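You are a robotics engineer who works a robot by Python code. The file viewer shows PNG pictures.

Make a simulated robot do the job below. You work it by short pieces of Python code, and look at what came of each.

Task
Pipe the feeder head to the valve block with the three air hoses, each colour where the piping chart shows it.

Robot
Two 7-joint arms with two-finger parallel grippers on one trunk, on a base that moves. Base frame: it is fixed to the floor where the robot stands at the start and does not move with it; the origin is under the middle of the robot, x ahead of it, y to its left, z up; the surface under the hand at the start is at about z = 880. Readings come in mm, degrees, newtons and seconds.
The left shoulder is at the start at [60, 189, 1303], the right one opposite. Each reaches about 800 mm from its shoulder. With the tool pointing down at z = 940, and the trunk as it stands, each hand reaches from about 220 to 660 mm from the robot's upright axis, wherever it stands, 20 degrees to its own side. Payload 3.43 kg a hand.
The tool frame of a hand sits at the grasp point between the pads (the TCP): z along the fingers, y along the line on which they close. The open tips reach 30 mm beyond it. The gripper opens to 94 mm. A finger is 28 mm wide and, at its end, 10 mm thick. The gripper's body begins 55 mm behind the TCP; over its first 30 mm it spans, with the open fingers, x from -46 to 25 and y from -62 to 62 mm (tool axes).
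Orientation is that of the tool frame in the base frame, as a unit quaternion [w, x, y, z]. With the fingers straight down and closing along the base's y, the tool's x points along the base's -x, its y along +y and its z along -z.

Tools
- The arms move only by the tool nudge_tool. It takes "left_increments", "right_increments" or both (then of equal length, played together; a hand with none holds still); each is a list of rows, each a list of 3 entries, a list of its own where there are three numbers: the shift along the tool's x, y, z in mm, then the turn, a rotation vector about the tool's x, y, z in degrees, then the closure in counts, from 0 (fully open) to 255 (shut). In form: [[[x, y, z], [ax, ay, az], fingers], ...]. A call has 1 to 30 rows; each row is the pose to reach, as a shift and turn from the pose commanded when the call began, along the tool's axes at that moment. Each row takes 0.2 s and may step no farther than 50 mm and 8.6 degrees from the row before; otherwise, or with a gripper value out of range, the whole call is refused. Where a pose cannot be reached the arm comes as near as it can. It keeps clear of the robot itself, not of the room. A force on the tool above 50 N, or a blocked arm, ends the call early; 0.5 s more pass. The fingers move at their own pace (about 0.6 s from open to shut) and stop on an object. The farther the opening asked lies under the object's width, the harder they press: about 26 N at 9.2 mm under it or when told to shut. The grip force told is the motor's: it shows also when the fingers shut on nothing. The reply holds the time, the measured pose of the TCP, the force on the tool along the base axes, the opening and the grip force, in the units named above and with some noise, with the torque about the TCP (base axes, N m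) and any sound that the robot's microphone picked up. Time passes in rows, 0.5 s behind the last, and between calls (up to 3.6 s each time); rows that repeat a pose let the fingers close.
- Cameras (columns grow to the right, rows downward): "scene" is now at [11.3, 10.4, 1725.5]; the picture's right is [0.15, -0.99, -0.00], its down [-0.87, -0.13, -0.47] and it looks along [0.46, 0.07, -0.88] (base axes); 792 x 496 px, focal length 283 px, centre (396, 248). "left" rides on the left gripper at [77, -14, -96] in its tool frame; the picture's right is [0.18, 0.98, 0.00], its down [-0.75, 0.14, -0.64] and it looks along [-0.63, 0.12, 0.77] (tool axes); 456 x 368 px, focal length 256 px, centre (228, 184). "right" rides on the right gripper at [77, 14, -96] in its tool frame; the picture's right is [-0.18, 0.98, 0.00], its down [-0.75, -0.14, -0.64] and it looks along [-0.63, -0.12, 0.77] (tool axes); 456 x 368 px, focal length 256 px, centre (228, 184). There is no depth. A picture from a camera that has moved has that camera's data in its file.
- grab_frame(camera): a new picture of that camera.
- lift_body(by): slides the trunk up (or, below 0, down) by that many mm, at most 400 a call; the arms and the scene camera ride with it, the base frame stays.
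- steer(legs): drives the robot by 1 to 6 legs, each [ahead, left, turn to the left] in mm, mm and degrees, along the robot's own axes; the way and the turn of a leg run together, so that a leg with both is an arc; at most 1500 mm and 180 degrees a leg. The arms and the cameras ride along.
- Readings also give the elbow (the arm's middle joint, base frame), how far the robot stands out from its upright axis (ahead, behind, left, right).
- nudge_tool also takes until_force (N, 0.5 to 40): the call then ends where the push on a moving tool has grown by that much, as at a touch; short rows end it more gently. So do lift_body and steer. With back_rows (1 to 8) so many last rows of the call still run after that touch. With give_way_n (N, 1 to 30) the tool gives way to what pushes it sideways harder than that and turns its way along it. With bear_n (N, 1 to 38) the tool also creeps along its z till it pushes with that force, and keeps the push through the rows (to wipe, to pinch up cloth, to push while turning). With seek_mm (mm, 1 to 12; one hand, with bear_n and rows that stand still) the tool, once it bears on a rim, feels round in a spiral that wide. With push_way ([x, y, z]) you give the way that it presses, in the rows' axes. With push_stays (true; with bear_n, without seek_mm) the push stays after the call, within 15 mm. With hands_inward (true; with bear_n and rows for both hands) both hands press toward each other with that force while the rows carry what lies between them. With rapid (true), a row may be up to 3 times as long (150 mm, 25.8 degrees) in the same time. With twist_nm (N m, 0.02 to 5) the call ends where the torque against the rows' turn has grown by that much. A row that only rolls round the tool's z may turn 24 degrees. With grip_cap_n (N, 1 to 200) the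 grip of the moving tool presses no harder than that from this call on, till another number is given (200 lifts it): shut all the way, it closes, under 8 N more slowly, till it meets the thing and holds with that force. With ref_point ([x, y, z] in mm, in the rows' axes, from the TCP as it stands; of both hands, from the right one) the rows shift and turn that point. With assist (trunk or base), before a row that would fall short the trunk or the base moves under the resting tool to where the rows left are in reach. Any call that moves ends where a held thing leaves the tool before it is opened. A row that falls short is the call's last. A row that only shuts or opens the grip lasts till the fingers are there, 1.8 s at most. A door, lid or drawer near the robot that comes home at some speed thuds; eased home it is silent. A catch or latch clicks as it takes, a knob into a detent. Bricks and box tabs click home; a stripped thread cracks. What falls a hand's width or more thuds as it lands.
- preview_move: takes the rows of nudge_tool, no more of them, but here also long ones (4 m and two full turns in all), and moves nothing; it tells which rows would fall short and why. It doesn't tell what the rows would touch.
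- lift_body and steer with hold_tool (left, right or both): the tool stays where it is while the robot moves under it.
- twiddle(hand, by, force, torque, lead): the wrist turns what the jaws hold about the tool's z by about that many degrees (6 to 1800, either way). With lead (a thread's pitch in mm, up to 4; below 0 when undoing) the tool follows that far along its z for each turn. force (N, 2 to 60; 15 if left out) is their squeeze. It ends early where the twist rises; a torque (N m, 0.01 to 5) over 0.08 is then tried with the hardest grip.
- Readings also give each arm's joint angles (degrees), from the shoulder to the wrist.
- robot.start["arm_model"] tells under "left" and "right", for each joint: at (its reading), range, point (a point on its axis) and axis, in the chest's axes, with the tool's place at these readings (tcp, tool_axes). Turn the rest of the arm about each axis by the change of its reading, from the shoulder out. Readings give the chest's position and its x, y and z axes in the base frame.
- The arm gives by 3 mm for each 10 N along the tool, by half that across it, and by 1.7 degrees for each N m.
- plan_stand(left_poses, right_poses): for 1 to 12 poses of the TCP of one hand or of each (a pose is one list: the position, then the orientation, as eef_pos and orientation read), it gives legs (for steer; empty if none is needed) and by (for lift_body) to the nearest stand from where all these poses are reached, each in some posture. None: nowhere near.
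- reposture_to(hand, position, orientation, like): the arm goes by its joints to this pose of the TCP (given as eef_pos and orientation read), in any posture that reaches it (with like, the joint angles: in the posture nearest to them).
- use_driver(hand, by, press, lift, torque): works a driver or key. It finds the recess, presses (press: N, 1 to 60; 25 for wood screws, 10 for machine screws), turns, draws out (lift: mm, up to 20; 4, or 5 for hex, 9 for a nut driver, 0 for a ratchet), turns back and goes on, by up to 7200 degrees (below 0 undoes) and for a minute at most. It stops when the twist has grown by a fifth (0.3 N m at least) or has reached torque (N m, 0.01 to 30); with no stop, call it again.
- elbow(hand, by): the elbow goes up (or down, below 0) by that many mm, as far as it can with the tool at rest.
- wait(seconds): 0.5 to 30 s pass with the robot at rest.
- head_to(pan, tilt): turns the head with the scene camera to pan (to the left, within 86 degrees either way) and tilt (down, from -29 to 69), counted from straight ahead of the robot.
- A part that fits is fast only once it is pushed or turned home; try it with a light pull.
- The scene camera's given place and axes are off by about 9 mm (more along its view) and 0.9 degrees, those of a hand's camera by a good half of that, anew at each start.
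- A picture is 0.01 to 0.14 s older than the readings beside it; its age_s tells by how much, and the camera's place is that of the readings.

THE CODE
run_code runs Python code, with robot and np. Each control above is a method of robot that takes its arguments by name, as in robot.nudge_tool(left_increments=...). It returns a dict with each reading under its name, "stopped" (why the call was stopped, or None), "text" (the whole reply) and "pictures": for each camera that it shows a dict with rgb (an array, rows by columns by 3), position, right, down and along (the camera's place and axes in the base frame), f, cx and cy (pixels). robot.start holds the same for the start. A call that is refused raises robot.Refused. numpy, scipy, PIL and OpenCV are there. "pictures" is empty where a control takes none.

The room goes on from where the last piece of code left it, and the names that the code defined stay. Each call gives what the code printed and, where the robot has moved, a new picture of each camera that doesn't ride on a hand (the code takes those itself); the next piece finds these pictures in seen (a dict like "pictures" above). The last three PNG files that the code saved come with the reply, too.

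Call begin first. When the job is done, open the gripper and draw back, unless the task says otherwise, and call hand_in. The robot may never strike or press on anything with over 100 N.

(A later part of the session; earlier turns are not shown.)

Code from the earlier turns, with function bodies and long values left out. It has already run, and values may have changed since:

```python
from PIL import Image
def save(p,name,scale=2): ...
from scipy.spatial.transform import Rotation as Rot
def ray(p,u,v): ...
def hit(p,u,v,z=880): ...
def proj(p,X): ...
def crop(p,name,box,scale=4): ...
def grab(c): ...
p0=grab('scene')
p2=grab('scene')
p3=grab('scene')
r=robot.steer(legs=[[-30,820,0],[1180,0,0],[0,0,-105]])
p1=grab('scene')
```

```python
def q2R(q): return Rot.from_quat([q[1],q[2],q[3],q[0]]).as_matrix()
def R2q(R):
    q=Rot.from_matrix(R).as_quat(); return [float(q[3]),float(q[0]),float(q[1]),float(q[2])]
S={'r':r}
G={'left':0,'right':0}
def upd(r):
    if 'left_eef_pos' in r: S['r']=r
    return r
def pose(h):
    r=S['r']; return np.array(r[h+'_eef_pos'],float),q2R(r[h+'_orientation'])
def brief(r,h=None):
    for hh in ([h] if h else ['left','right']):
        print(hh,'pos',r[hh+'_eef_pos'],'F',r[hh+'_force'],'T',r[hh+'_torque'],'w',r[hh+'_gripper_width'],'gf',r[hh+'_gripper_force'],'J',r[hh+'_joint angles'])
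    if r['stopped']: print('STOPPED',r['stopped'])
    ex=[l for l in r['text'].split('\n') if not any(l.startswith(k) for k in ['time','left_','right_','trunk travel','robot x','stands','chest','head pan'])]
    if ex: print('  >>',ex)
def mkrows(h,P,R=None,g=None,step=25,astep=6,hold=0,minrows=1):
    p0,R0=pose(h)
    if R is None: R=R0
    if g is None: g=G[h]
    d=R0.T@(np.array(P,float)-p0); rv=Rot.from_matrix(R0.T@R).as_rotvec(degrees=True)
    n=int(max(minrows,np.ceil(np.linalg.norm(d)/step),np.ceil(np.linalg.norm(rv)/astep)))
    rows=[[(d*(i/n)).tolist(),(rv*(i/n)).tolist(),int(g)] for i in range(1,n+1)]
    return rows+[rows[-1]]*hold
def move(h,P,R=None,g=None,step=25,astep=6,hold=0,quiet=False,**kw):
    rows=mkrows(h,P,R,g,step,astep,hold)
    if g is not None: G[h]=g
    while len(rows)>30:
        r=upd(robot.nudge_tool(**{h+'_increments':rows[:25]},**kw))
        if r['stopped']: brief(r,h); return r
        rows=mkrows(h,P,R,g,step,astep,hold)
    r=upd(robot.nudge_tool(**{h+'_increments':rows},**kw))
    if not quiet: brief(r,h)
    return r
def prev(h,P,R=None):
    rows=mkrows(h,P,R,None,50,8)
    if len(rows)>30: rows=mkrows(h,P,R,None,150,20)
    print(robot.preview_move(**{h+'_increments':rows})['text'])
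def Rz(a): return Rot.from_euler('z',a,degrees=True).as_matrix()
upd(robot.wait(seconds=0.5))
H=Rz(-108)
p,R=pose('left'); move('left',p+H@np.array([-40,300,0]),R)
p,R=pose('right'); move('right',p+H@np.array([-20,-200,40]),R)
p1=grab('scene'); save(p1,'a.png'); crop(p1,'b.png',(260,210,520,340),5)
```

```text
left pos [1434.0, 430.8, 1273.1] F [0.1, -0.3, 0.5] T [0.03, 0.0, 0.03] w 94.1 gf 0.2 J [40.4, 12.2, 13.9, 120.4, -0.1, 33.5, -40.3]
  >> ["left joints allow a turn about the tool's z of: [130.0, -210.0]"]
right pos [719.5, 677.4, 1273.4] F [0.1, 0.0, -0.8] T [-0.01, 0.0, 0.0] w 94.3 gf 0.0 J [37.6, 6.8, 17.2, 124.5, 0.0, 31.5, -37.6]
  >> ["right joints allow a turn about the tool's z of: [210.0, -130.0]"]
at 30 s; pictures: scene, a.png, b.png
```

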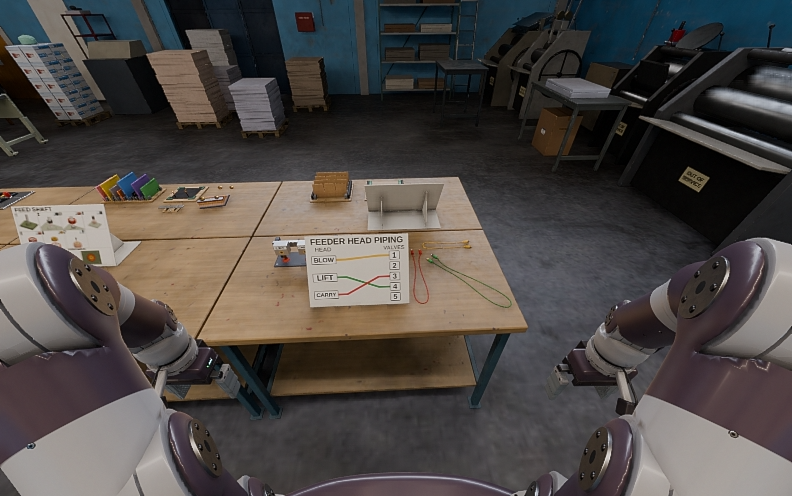

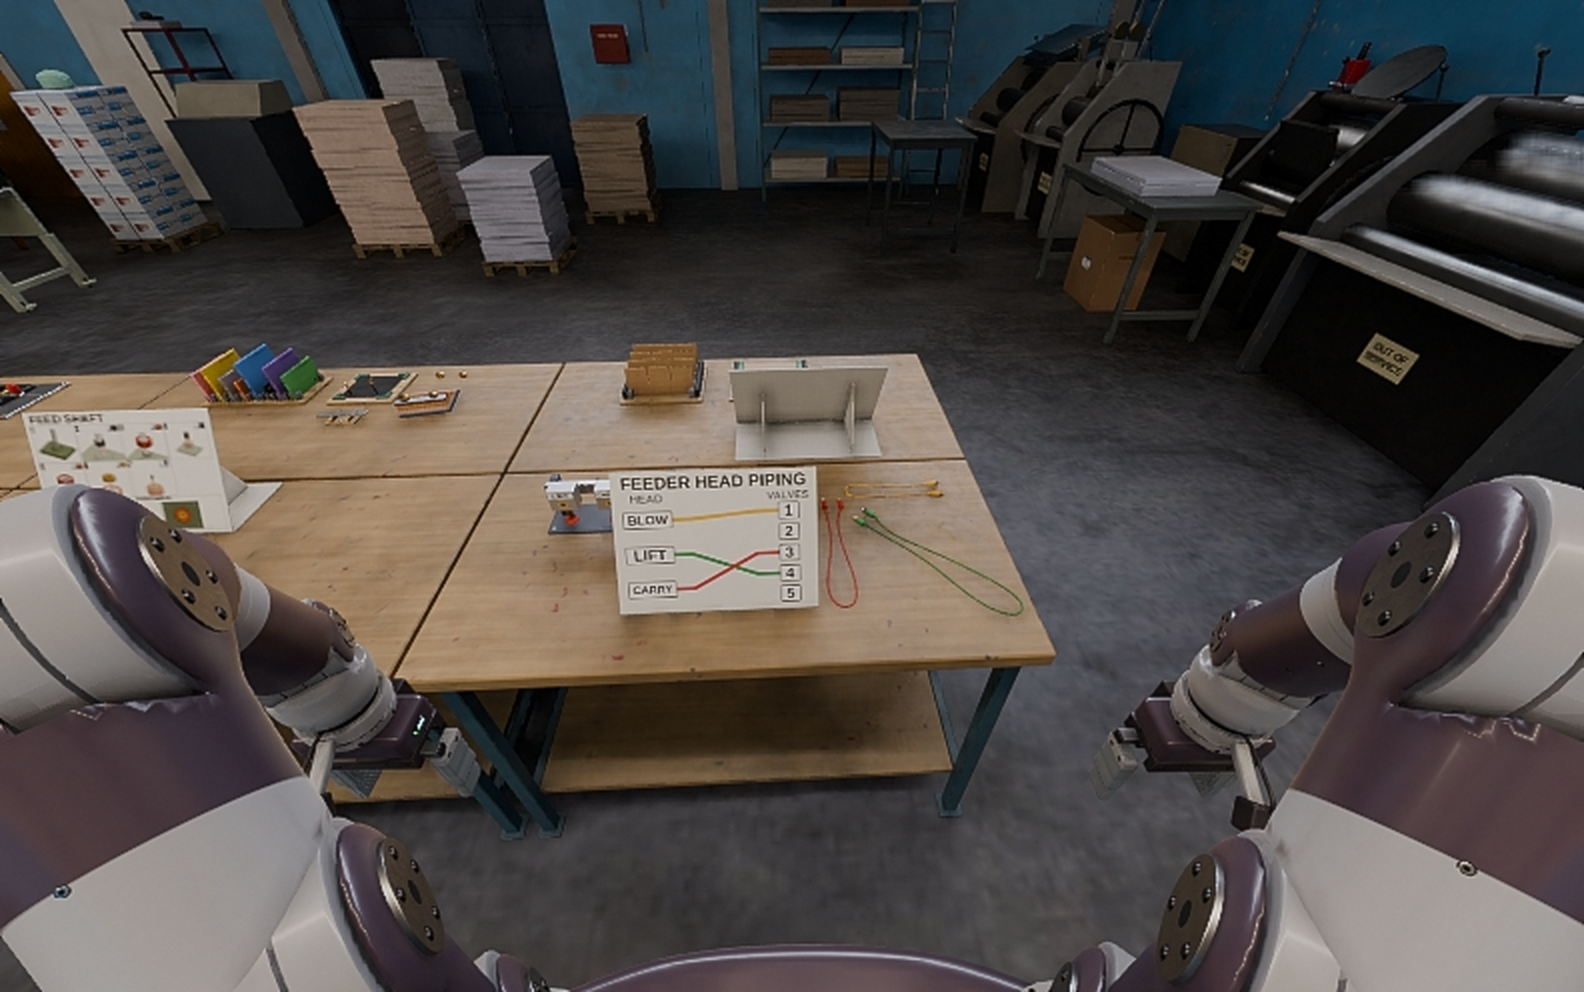

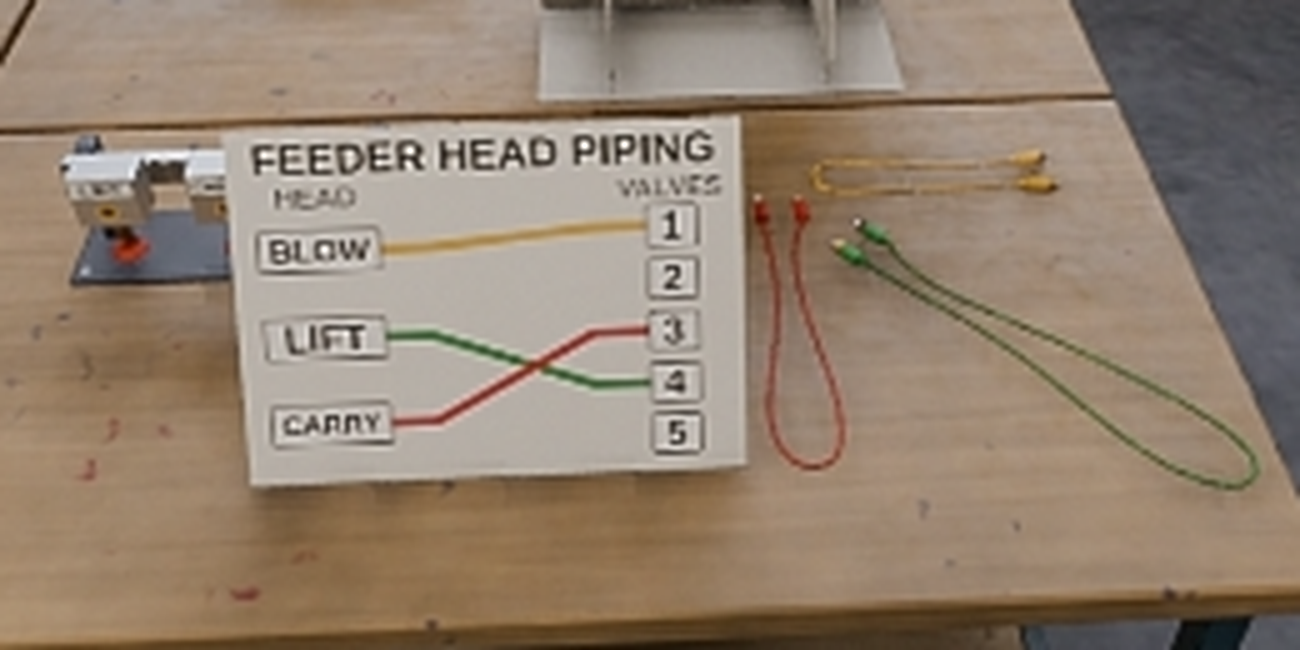

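```python
pChart=p1
pts=dict(corner=(1055,654),seam=(396,680),backR=(967,459),backL=(503,473),chBL=(620,613),chBR=(818,605),headL=(547,533))
W={n:hit(p1,uv[0]/2,uv[1]/2) for n,uv in pts.items()}
for n in W: print(n,W[n].round())
e=W['seam']-W['corner']; print(np.degrees(np.arctan2(e[1],e[0])))
e=W['backL']-W['backR']; print(np.degrees(np.arctan2(e[1],e[0])))
e=W['backR']-W['corner']; print(np.degrees(np.arctan2(e[1],e[0])))
print(robot.wait(seconds=0.5)['text'])
```

```text
corner [432. 334. 880.]
seam [1681.  -13.  880.]
backR [ 247. -300.  880.]
backL [1523. -648.  880.]
chBL [1255.  -43.  880.]
chBR [843.  68. 880.]
headL [1405. -353.  880.]
-15.503775667131427
-15.223561026314355
-106.26822543071462
time: 30.9
left_eef_pos: [1432.1, 432.4, 1274.4]
left_orientation: [0.0, 0.809, 0.588, 0.001]
left_force: [0.0, 0.5, 0.6]
left_mean force: [0.27, 0.18, -0.07]
left_torque: [-0.01, -0.03, -0.04]
left_gripper_width: 94.1
left_gripper_force: 0.0
left_joint angles: [40.3, 12.2, 13.9, 120.5, -0.1, 33.5, -40.3]
left_elbow: [1366.4, 597.7, 1685.4]
right_eef_pos: [719.7, 677.3, 1273.4]
right_orientation: [0.0, 0.81, 0.586, 0.001]
right_force: [0.0, -0.1, -0.7]
right_mean force: [-0.33, -0.05, -0.21]
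right_torque: [-0.05, -0.01, -0.02]
right_gripper_width: 94.3
right_gripper_force: 0.1
right_joint angles: [37.6, 6.8, 17.2, 124.5, -0.1, 31.5, -37.5]
right_elbow: [858.8, 776.1, 1690.5]
trunk travel left (down, up): [-975.0, 15.0]
robot x, y, heading: [1154.5, 837.1, -107.9]
stands out: [354.0, 252.0, 453.0, 425.0]
chest position: [1153.7, 836.7, 1402.1]
chest axes: [[-0.3109, -0.9504, -0.0008], [0.9504, -0.3109, -0.0001], [-0.0002, -0.0008, 1.0]]
head pan, tilt: [0.0, 40.1]
at 31 s; pictures: scene
```

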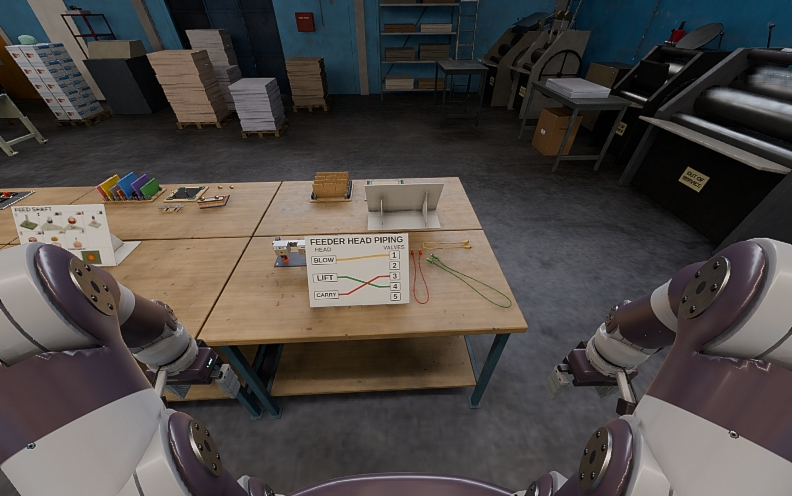

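```python
TH=-105.4; TO=np.array([432.,334.,0]); TR=Rz(TH)
def T(X): return TR.T@(np.array(X,float)-TO)
def B(X): return TO+TR@np.array(X,float)
def basepose():
    x,y,h=S['r']['robot x, y, heading']; t=T([x,y,0]); return t[0],t[1],h-TH
def drive(X,Y,hd=0,**kw):
    x,y,h=basepose()
    d=Rz(h).T@np.array([X-x,Y-y,0]); 
    legs=[]
    if abs(hd-h)>0.7:
        legs.append([0,0,float(hd-h)]); d=Rz(hd).T@np.array([X-x,Y-y,0])
    legs.append([float(d[0]),float(d[1]),0])
    r=upd(robot.steer(legs=legs,**kw)); print('base',np.round(basepose(),1),r['stopped'],r['stands out']); return r
upd(robot.wait(seconds=0.5))
print(basepose())
drive(-360,800)
robot.head_to(pan=0,tilt=50); p1=grab('scene'); save(p1,'a.png'); crop(p1,'b.png',(260,150,560,330),5)
```

```text
(np.float64(-676.9006927544002), np.float64(562.957646851531), -2.5)
base [-3.577e+02  7.951e+02 -6.000e-01] None [356.0, 254.0, 454.0, 424.0]
at 36 s; pictures: scene, a.png, b.png
```

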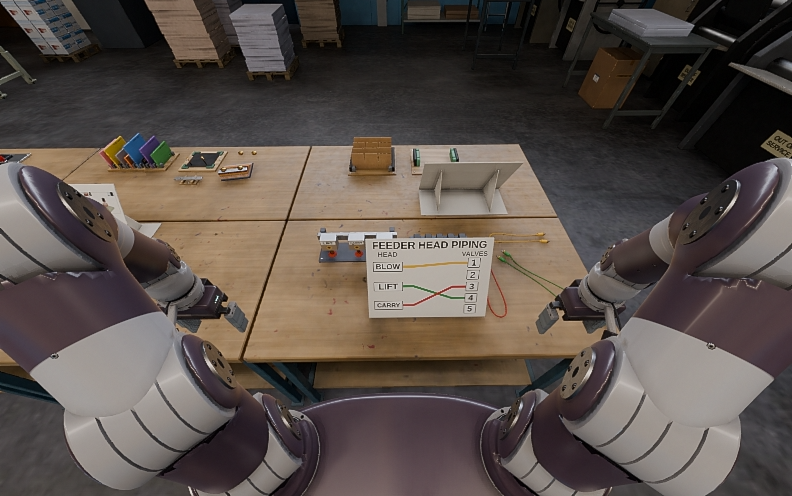

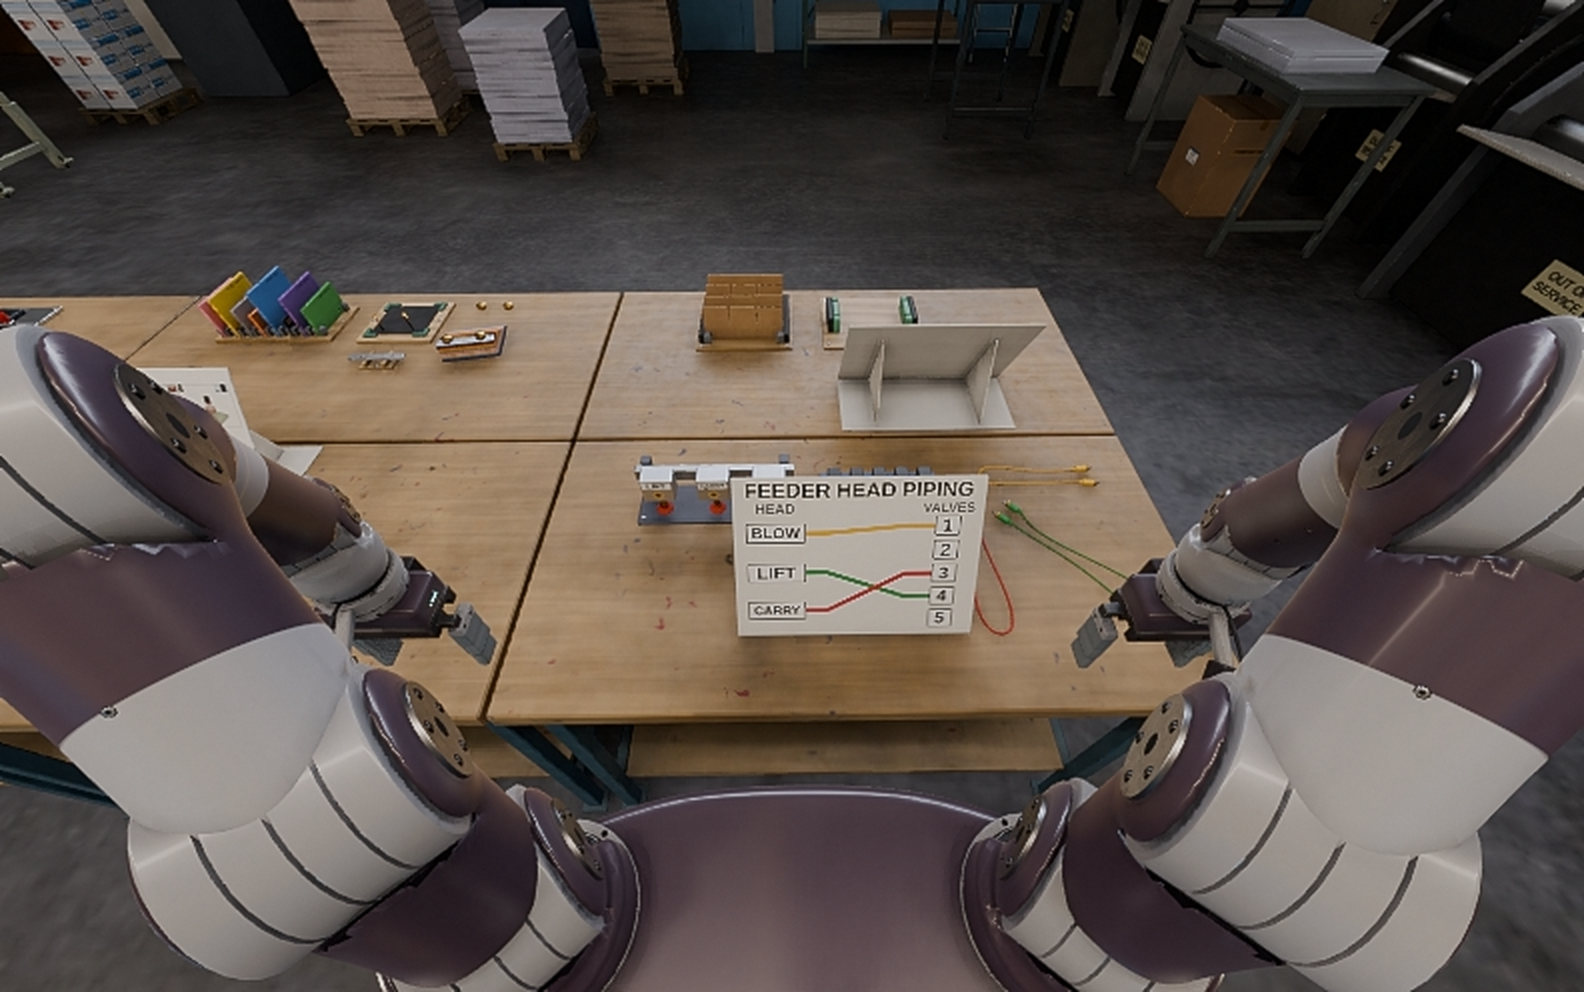

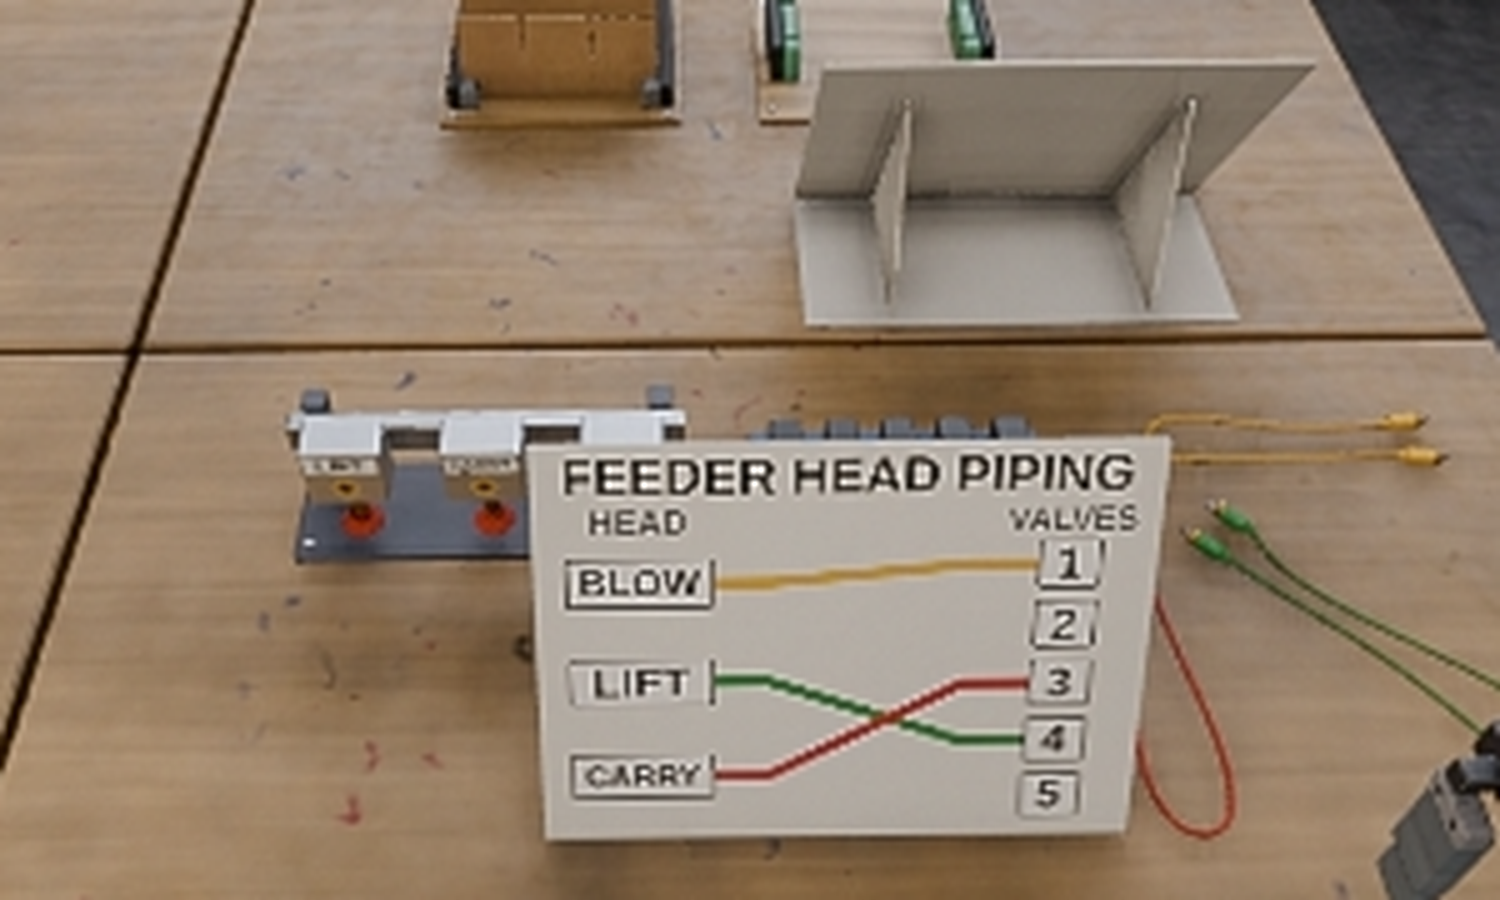

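```python
def tri(obs):
    A=np.zeros((3,3)); b=np.zeros(3)
    for p,uv in obs:
        d=ray(p,*uv); M=np.eye(3)-np.outer(d,d); A+=M; b+=M@p['position']
    X=np.linalg.solve(A,b)
    return X,[np.round(proj(p,X)-np.array(uv),1).tolist() for p,uv in obs]
pF=p1
def h2(u,v): return (u/2,v/2)
for n,obs in dict(
 TL=[(p0,h2(985,86)),(p3,h2(327,508)),(pChart,h2(610,473)),(pF,(365.6,238.4))],
 TR=[(p0,h2(910,228)),(p3,h2(331,660)),(pChart,h2(816,466)),(pF,(494,237.2))],
 BR=[(p0,h2(819,317)),(p3,h2(291,820)),(pChart,h2(818,605)),(pF,(485,316.4))],
 BL=[(pChart,h2(620,613)),(pF,(369.2,318))],
 ).items():
    X,e=tri(obs); print(n,T(X).round(),e)
for n,(p,uv) in dict(rearR=(p0,h2(908,347)),rearL=(p0,h2(968,216)),rearR3=(p3,h2(436,752)),rearL3=(p3,h2(410,600)),BL=(pF,(369.2,318)),BR=(pF,(485,316.4)),headFL=(pF,(260+297/5,150+560/5)),headBL=(pF,(260+308/5,150+470/5)),edge=(pF,h2(800,712)),vb=(p3,(130+555/5,230+660/5)),vb2=(p3,(130+632/5,230+622/5))).items():
    print(n,T(hit(p,*uv)).round())
print(T(pF['position']))
```

```text
TL [ 279.  883. 1155.] [[0.9, 1.0], [-0.9, -2.1], [0.4, 0.3], [0.7, 1.7]]
TR [ 280.  463. 1152.] [[2.8, -0.8], [-0.2, -2.3], [1.0, 1.2], [1.2, 1.9]]
BR [131. 465. 897.] [[0.3, 1.6], [-0.5, -3.4], [0.6, 0.4], [0.5, 0.7]]
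BL [131. 886. 900.] [[0.3, -0.2], [-0.3, 0.2]]
rearR [312. 486. 880.]
rearL [310. 919. 880.]
rearR3 [320. 465. 880.]
rearL3 [323. 885. 880.]
BL [141. 887. 880.]
BR [142. 461. 880.]
headFL [ 401. 1111.  880.]
headBL [ 502. 1118.  880.]
edge [  2. 777. 880.]
vb [393. 478. 880.]
vb2 [444. 479. 880.]
[-331.12660268  794.70071284 1841.7       ]
at 36 s; pictures: none, as the robot has not moved
```

```python
def TRot(yaw=0,tilt=0,roll=0):
    # tool down, -x along table X turned by yaw; tilt>0 points the fingers forward
    R0=np.array([[-1,0,0],[0,1,0],[0,0,-1.]])
    return TR@Rz(yaw)@Rot.from_euler('x',roll,degrees=True).as_matrix()@Rot.from_euler('y',-tilt,degrees=True).as_matrix()@R0
def tpose(h):
    p,R=pose(h); return T(p),TR.T@R
def mv(h,X,yaw=0,tilt=0,roll=0,**kw):
    kw.setdefault('quiet',True)
    r=move(h,B(X),TRot(yaw,tilt,roll),**kw)
    p,R=pose(h); e=Rot.from_matrix(R@TRot(yaw,tilt,roll).T).as_rotvec(degrees=True)
    print(h,'T',T(p).round(1),'err',(T(p)-np.array(X)).round(1),'aerr',(TR.T@e).round(1),'F',(TR.T@np.array(r[h+'_force'])).round(1),'w',r[h+'_gripper_width'],'gf',r[h+'_gripper_force'],'J',np.round(r[h+'_joint angles']).astype(int).tolist())
    if r['stopped']: print('STOPPED',r['stopped'])
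    ex=[l for l in r['text'].split('\n') if not any(l.startswith(k) for k in ['time','left_','right_','trunk travel','robot x','stands','chest','head pan','left joints allow','right joints allow'])]
    if ex: print('  >>',ex)
    return r
def pv(h,X,yaw=0,tilt=0,roll=0): prev(h,B(X),TRot(yaw,tilt,roll))
def savef(p,name,scale=2):
    im=Image.fromarray(p['rgb'][::-1,::-1]); im=im.resize((im.width*scale,im.height*scale),Image.LANCZOS); im.save(name)
print(tpose('left'),tpose('right'))
mv('left',[-60,1190,1273],yaw=-100)
pl=grab('left'); save(pl,'a.png')
```

```text
(array([ -52.4922874 , 1182.82936207, 1271.8       ]), array([[-0.99987924,  0.01500881, -0.00402955],
       [ 0.01501672,  0.99988536, -0.00193971],
       [ 0.00399998, -0.00199999, -0.99999   ]])) (array([ -73.82873802,  429.20475002, 1273.        ]), array([[-9.99921495e-01,  1.22119868e-02, -2.80573843e-03],
       [ 1.22130494e-02,  9.99925352e-01, -3.61918669e-04],
       [ 2.80110924e-03, -3.96156878e-04, -9.99995998e-01]]))
left T [ -61.2 1190.9 1272.9] err [-1.2  0.9 -0.1] aerr [-0.2 -0.   0.2] F [ 0.5 -0.3 -0.1] w 94.1 gf 0.0 J [43, 11, 15, 120, 0, 34, -142]
at 40 s; pictures: scene, a.png
```

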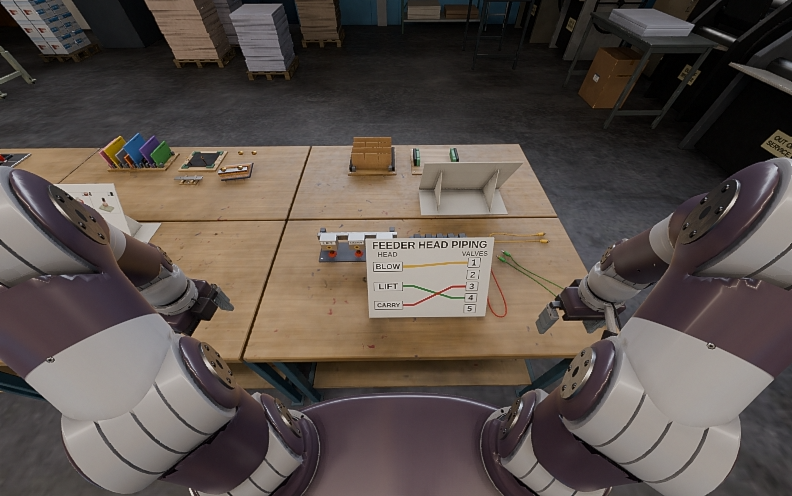

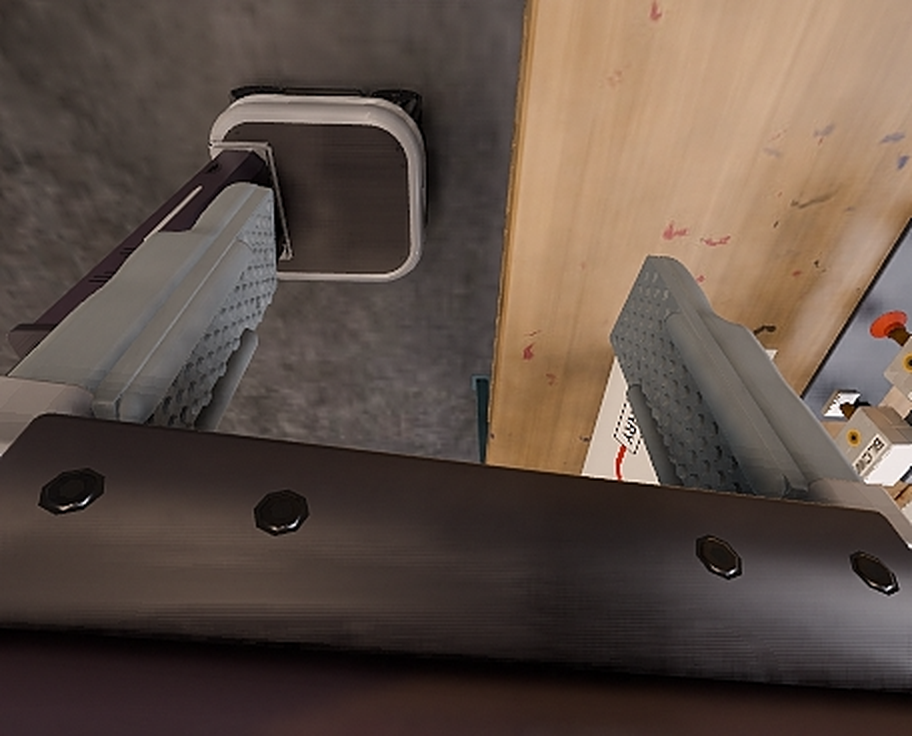

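```python
for z in (150,200,250,300):
    print(z,[T(hit(pl,*h2(*uv),z)).round().tolist() for uv in [(426,200),(330,95),(340,280),(210,140)]])
print('leg',T(hit(pl,*h2(478,378),0)).round())
print('leg',T(hit(pChart,*h2(950,815),0)).round(),T(hit(pChart,*h2(553,836),0)).round())
X,e=tri([(pChart,h2(950,768)),(pF,h2(1061,766))]); print('shelf',T(X).round(),e)
print(basepose())
```

```text
150 [[-131.0, 777.0, 150.0], [-332.0, 1005.0, 150.0], [-371.0, 551.0, 150.0], [-617.0, 910.0, 150.0]]
200 [[-128.0, 797.0, 200.0], [-321.0, 1016.0, 200.0], [-358.0, 580.0, 200.0], [-594.0, 924.0, 200.0]]
250 [[-126.0, 817.0, 250.0], [-310.0, 1027.0, 250.0], [-345.0, 609.0, 250.0], [-572.0, 939.0, 250.0]]
300 [[-123.0, 837.0, 300.0], [-299.0, 1038.0, 300.0], [-333.0, 639.0, 300.0], [-549.0, 954.0, 300.0]]
leg [29. 70.  0.]
leg [31. 46.  0.] [  29. 1240.    0.]
shelf [ 79.  71. 215.] [[0.2, -0.3], [-0.3, 0.3]]
(np.float64(-357.7460046896611), np.float64(794.9403726875275), -0.5999999999999943)
at 40 s; pictures: none, as the robot has not moved
```

```python
mv('left',[-60,1190,1273],yaw=0)
drive(-255,795)
mv('left',[330,1000,1270],yaw=0)
pl1=grab('left'); savef(pl1,'a.png')
mv('right',[360,580,1273],yaw=0)
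pr1=grab('right'); savef(pr1,'b.png')
```

```text
left T [ -60.5 1189.7 1274.9] err [-0.5 -0.3  1.9] aerr [ 0.3 -0.   0. ] F [ 0.5 -0.4  0.6] w 94.1 gf 0.1 J [42, 11, 16, 119, 0, 34, -41]
base [-2.522e+02  7.950e+02 -5.000e-01] None [349.0, 244.0, 461.0, 425.0]
left T [ 305.5 1014.8 1268.5] err [-24.5  14.8  -1.5] aerr [-0.1 -0.1  0. ] F [-0.4  0.9  0.5] w 94.1 gf 0.0 J [4, 44, 5, 76, 0, 56, -4]
  >> ['left hand out of reach, approached as far as the arm can: row 14 (row 14: joint 6 at its end (1 is at the shoulder); short by 26.0 mm and 0.0 degrees)']
right T [ 294.3  548.6 1273.2] err [-65.7 -31.4   0.2] aerr [-0.2 -0.  -0.3] F [-0.8  1.1 -0.1] w 94.3 gf 0.0 J [6, 42, 5, 77, 0, 56, -6]
  >> ['right hand out of reach, approached as far as the arm can: row 13 (row 13: joint 6 at its end (1 is at the shoulder); short by 25.0 mm and 0.0 degrees)']
at 53 s; pictures: scene, a.png, b.png
```

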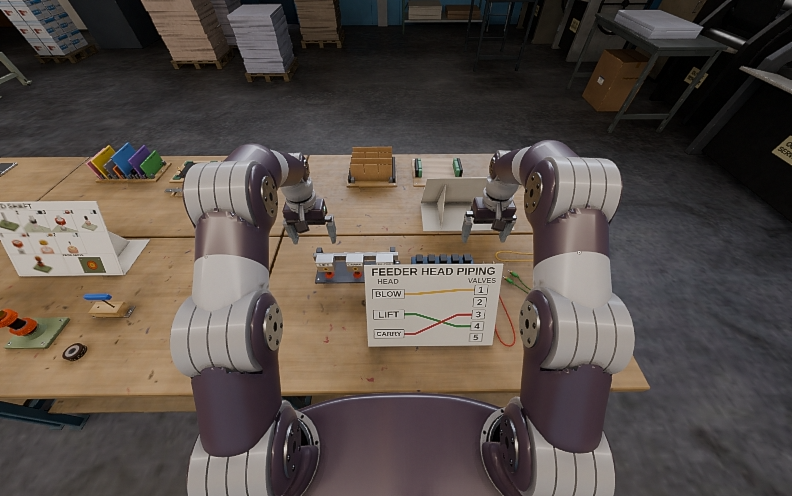

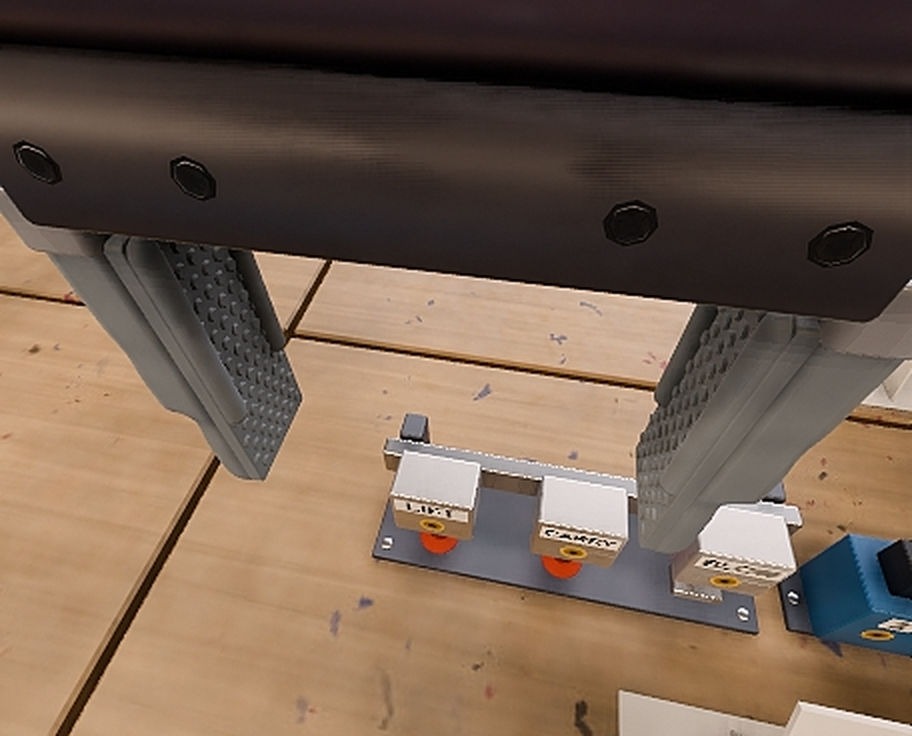

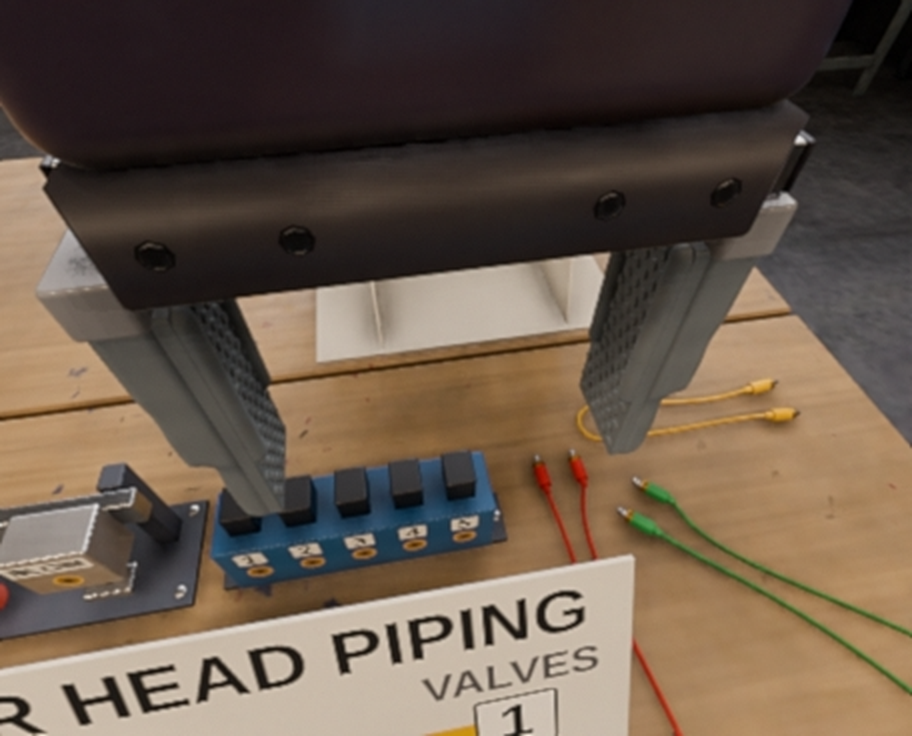

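```python
mv('right',[200,380,1273],yaw=0)
mv('left',[330,900,1225],yaw=0,tilt=5)
pl2=grab('left'); savef(pl2,'a.png',3)
mv('left',[270,760,1225],yaw=-10,tilt=0)
pl3=grab('left'); savef(pl3,'b.png',3)
mv('left',[200,1060,1225],yaw=0,tilt=0)
pl4=grab('left'); savef(pl4,'c.png',3)
```

```text
right T [ 200.4  379.7 1273.3] err [ 0.4 -0.3  0.3] aerr [-0.2 -0.  -0.3] F [-0.1 -0.4 -1.1] w 94.3 gf 0.0 J [29, 34, 10, 87, 0, 50, -29]
left T [ 329.4  900.1 1224.9] err [-0.6  0.1 -0.1] aerr [0.  0.1 0.2] F [ 0.4 -0.3 -0.4] w 94.1 gf 0.1 J [-9, 49, 7, 72, -1, 48, 10]
left T [ 268.4  758.5 1222.8] err [-1.6 -1.5 -2.2] aerr [ 0.  -0.3 -0.3] F [-1.2  0.6 -0.5] w 94.1 gf 0.1 J [-25, 49, 7, 71, 0, 52, 16]
left T [ 198.9 1062.1 1228.2] err [-1.1  2.1  3.2] aerr [-0.3  0.2  0.1] F [ 1.2  0.5 -0.1] w 94.1 gf 0.0 J [12, 27, 18, 98, 0, 36, -12]
at 63 s; pictures: scene, a.png, b.png, c.png
```

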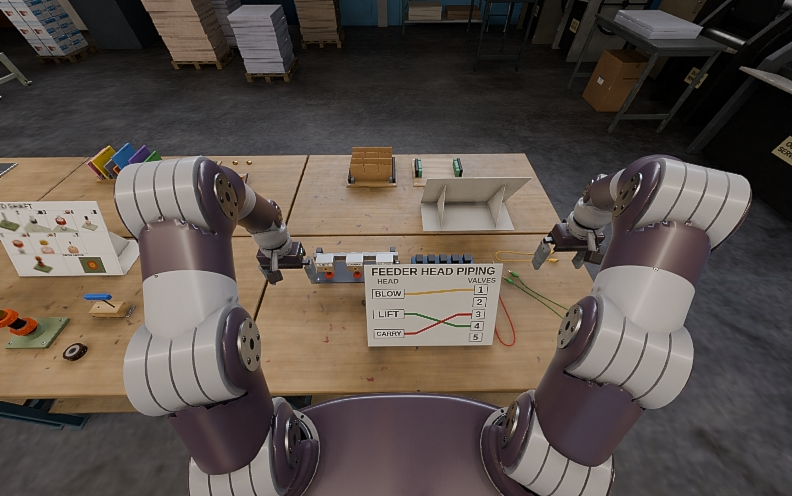

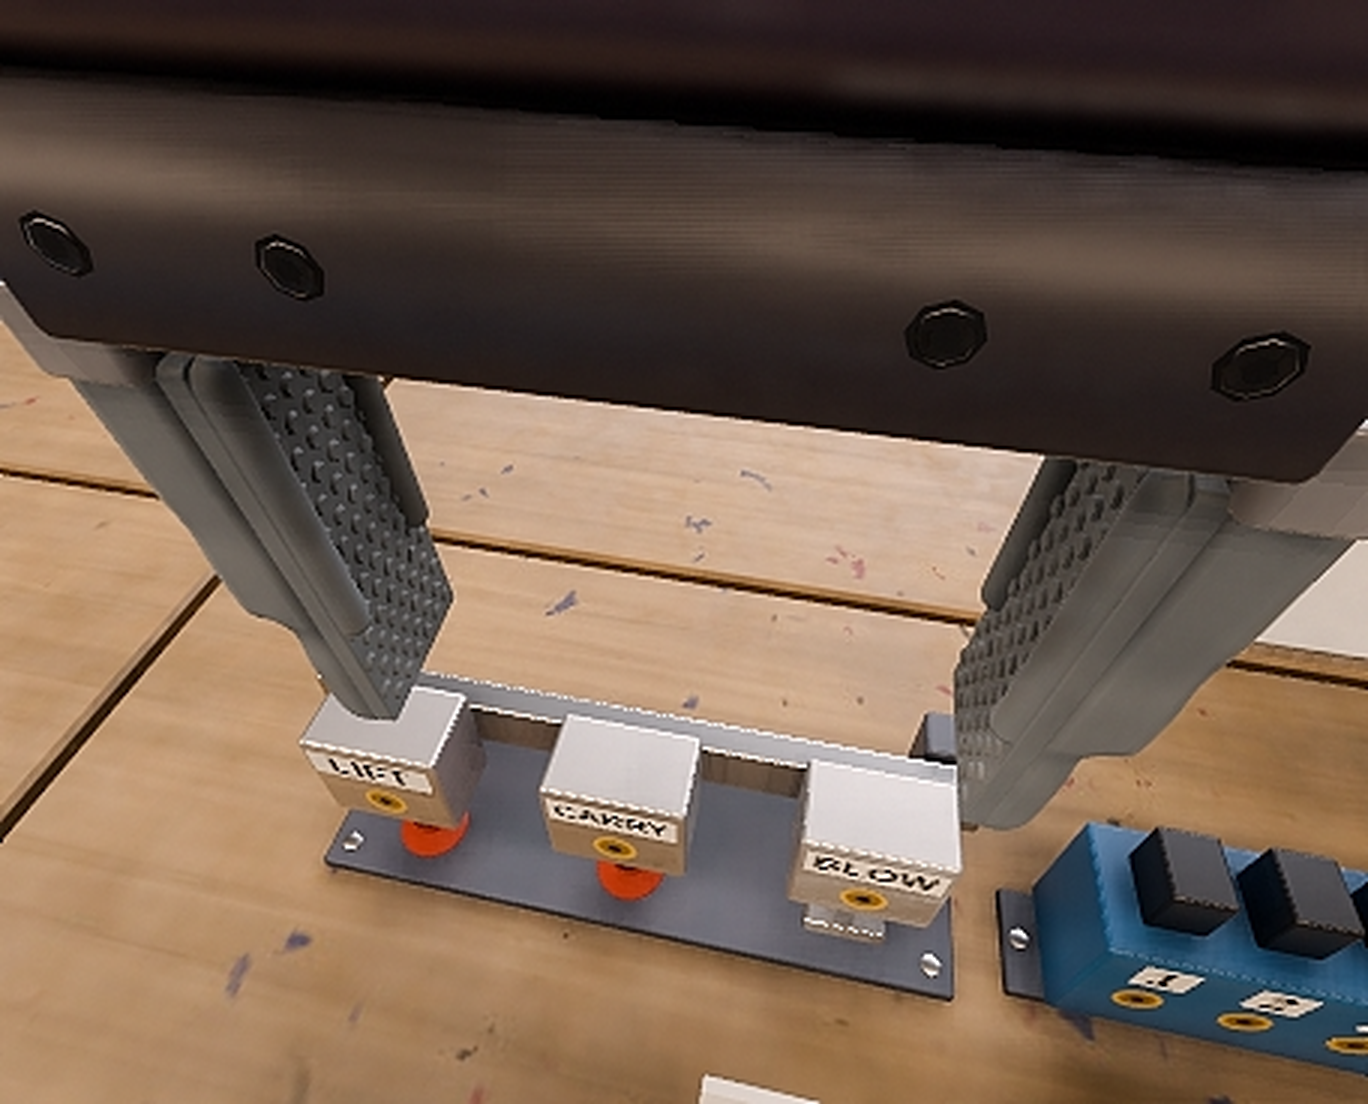

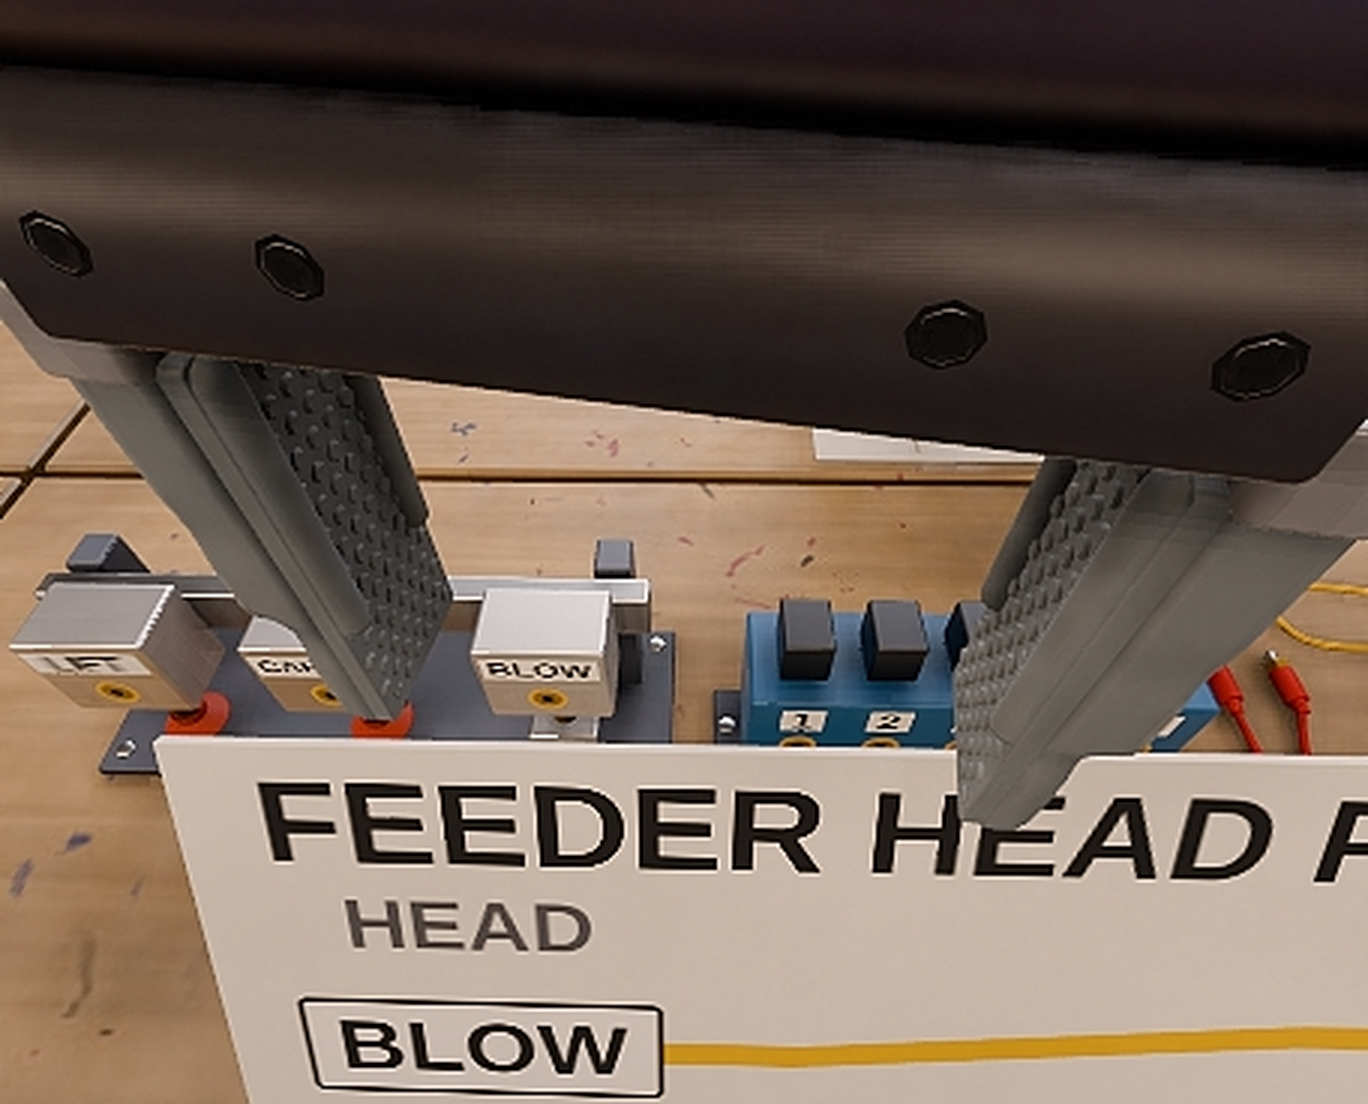

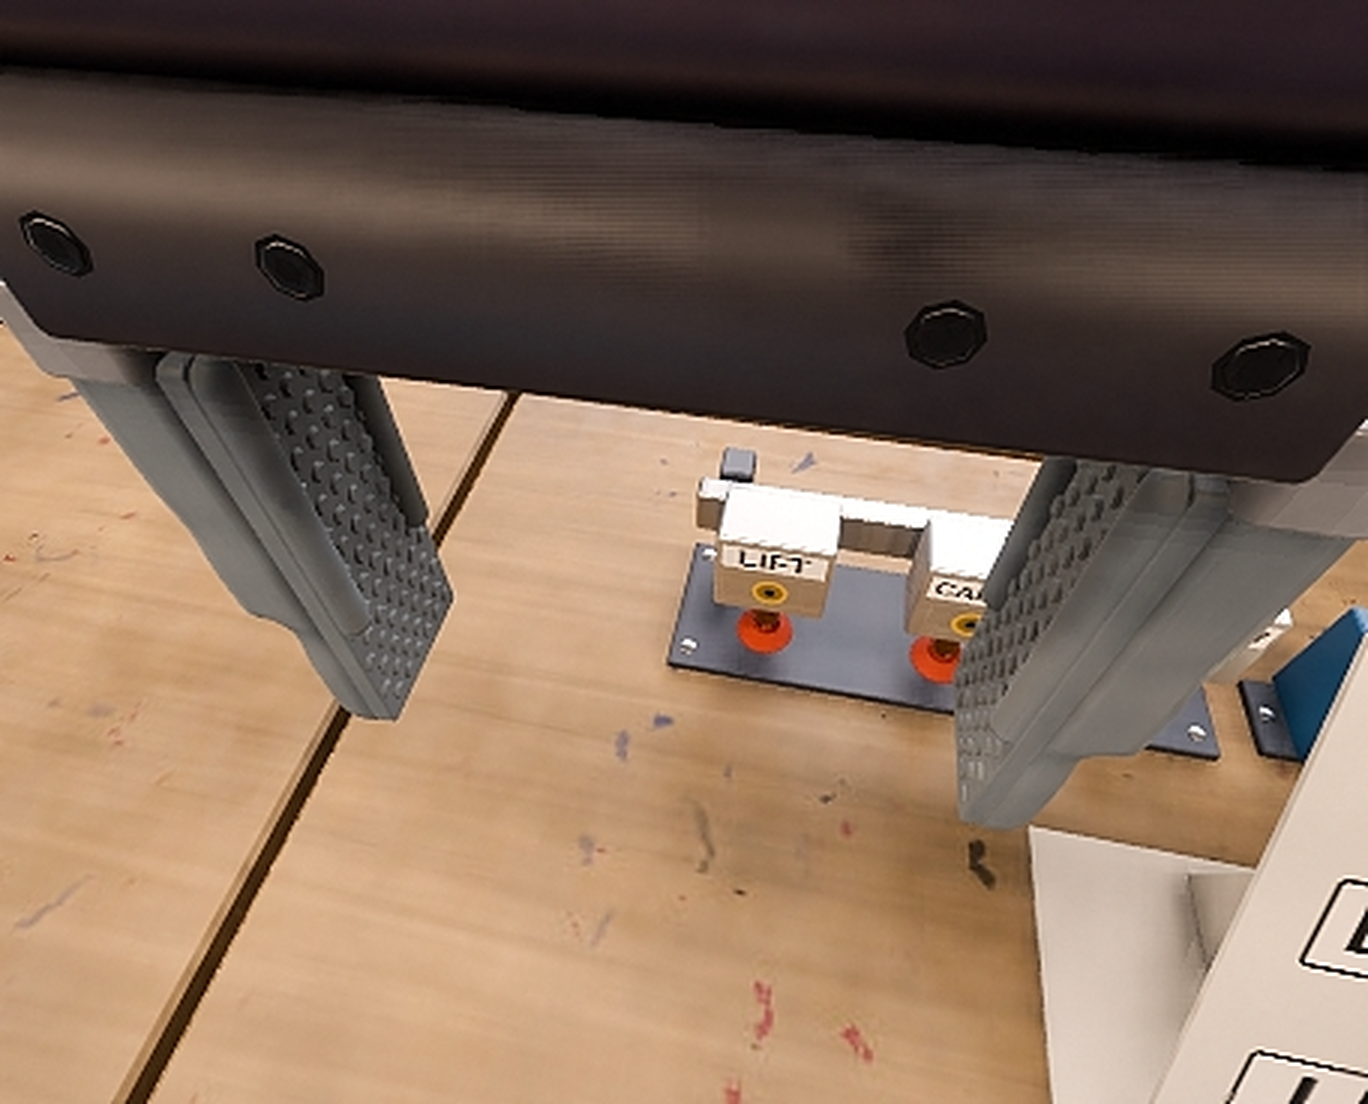

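```python
def F(x,y,s=3): return (456-x/s,368-y/s)
for n,obs in dict(
 LIFT=[(pl1,F(432,526,2)),(pl2,F(386,800)),(pl3,F(117,692)),(pl4,F(769,593))],
 CARRY=[(pl1,F(573,552,2)),(pl2,F(614,848)),(pl4,F(970,625))],
 BLOW=[(pl1,F(725,581,2)),(pl2,F(863,899)),(pl3,F(546,697))],
 V1=[(pl1,F(876,635,2)),(pl2,F(1137,999)),(pl3,F(797,747))],
 V2=[(pl2,F(1244,1022)),(pl3,F(880,748))],
 headtop=[(pl1,F(391,495,2)),(pl2,F(301,741)),(pl3,F(10,644)),(pl4,F(720,536))],
 headbaseFL=[(pl1,F(373,556,2)),(pl2,F(325,861)),(pl3,F(100,772)),(pl4,F(668,663))],
 chTL=[(pl1,F(800,703,2)),(pl2,F(705,1076)),(pl3,F(156,738))],
 chRL=[(pl1,F(620,691,2)),(pl4,F(1030,828))],
 sol1=[(pl2,F(1159,828)),(pl3,F(781,601))],
 vtop=[(pl2,F(1114,946)),(pl3,F(754,703))],
 ).items():
    X,e=tri(obs); print(n,T(X).round(1),e)
for uv in [(260,571),(312,562),(363,553),(414,545),(464,536)]:
    d=ray(pr1,*F(*uv,2)); o=T(pr1['position']); d=TR.T@d; print((o+d*(395-o[0])/d[0]).round())
```

```text
LIFT [ 387. 1047.  976.] [[-0.5, 0.5], [-0.9, 0.6], [1.2, -0.4], [0.3, -0.7]]
CARRY [383.  937.8 981.4] [[-0.3, -0.4], [0.2, 0.7], [0.1, -0.3]]
BLOW [383.8 827.7 977.9] [[0.2, -0.2], [-0.6, 0.8], [0.3, -0.5]]
V1 [383.2 696.  927.3] [[0.3, -0.4], [-0.5, 0.3], [0.1, 0.1]]
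V2 [383.6 649.7 924.5] [[-0.1, 0.3], [0.1, -0.2]]
headtop [ 389.2 1076.8 1015.3] [[-0.7, 1.0], [-0.9, 0.9], [1.8, -0.7], [0.2, -1.1]]
headbaseFL [ 384.2 1105.8  887.6] [[-0.3, 0.3], [-1.1, 0.6], [1.3, -0.3], [0.2, -0.6]]
chTL [ 275.3  884.1 1150. ] [[0.3, -0.0], [-0.5, -0.1], [0.2, 0.1]]
chRL [315.4 882.9 892.4] [[-0.2, -0.2], [0.2, 0.1]]
sol1 [ 428.   708.3 1000.5] [[-0.1, 0.2], [0.1, -0.2]]
vtop [387.1 722.1 968.7] [[0.1, -0.1], [-0.0, 0.1]]
[395. 699. 914.]
[395. 655. 912.]
[395. 611. 911.]
[395. 565. 908.]
[395. 519. 907.]
at 63 s; pictures: none, as the robot has not moved
```

```python
ps=seen['scene']
for uv in [(133,308),(88,308),(75,352),(66,318),(246,392),(148,240)]:
    print(uv,T(hit(ps,*uv)).round())
mv('left',[200,1130,1180],yaw=-70,tilt=10)
pl5=grab('left'); savef(pl5,'a.png',3)
mv('left',[120,1100,1100],yaw=-60,tilt=20)
pl6=grab('left'); savef(pl6,'b.png',3)
```

```text
(133, 308) [ 296. 1778.  880.]
(88, 308) [ 298. 1948.  880.]
(75, 352) [ 132. 1878.  880.]
(66, 318) [ 258. 2001.  880.]
(246, 392) [   2. 1258.  880.]
(148, 240) [ 640. 1910.  880.]
left T [ 199.4 1130.7 1179.3] err [-0.6  0.7 -0.7] aerr [ 0.2 -0.3 -0.2] F [0.2 0.6 0.3] w 94.1 gf 0.1 J [26, 34, 23, 90, 18, 35, -111]
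left T [ 122.  1100.4 1100.5] err [2.  0.4 0.5] aerr [0.1 0.3 0.1] F [0.2 0.4 0.5] w 94.1 gf 0.1 J [33, 30, 46, 93, 59, 23, -149]
at 67 s; pictures: scene, a.png, b.png
```

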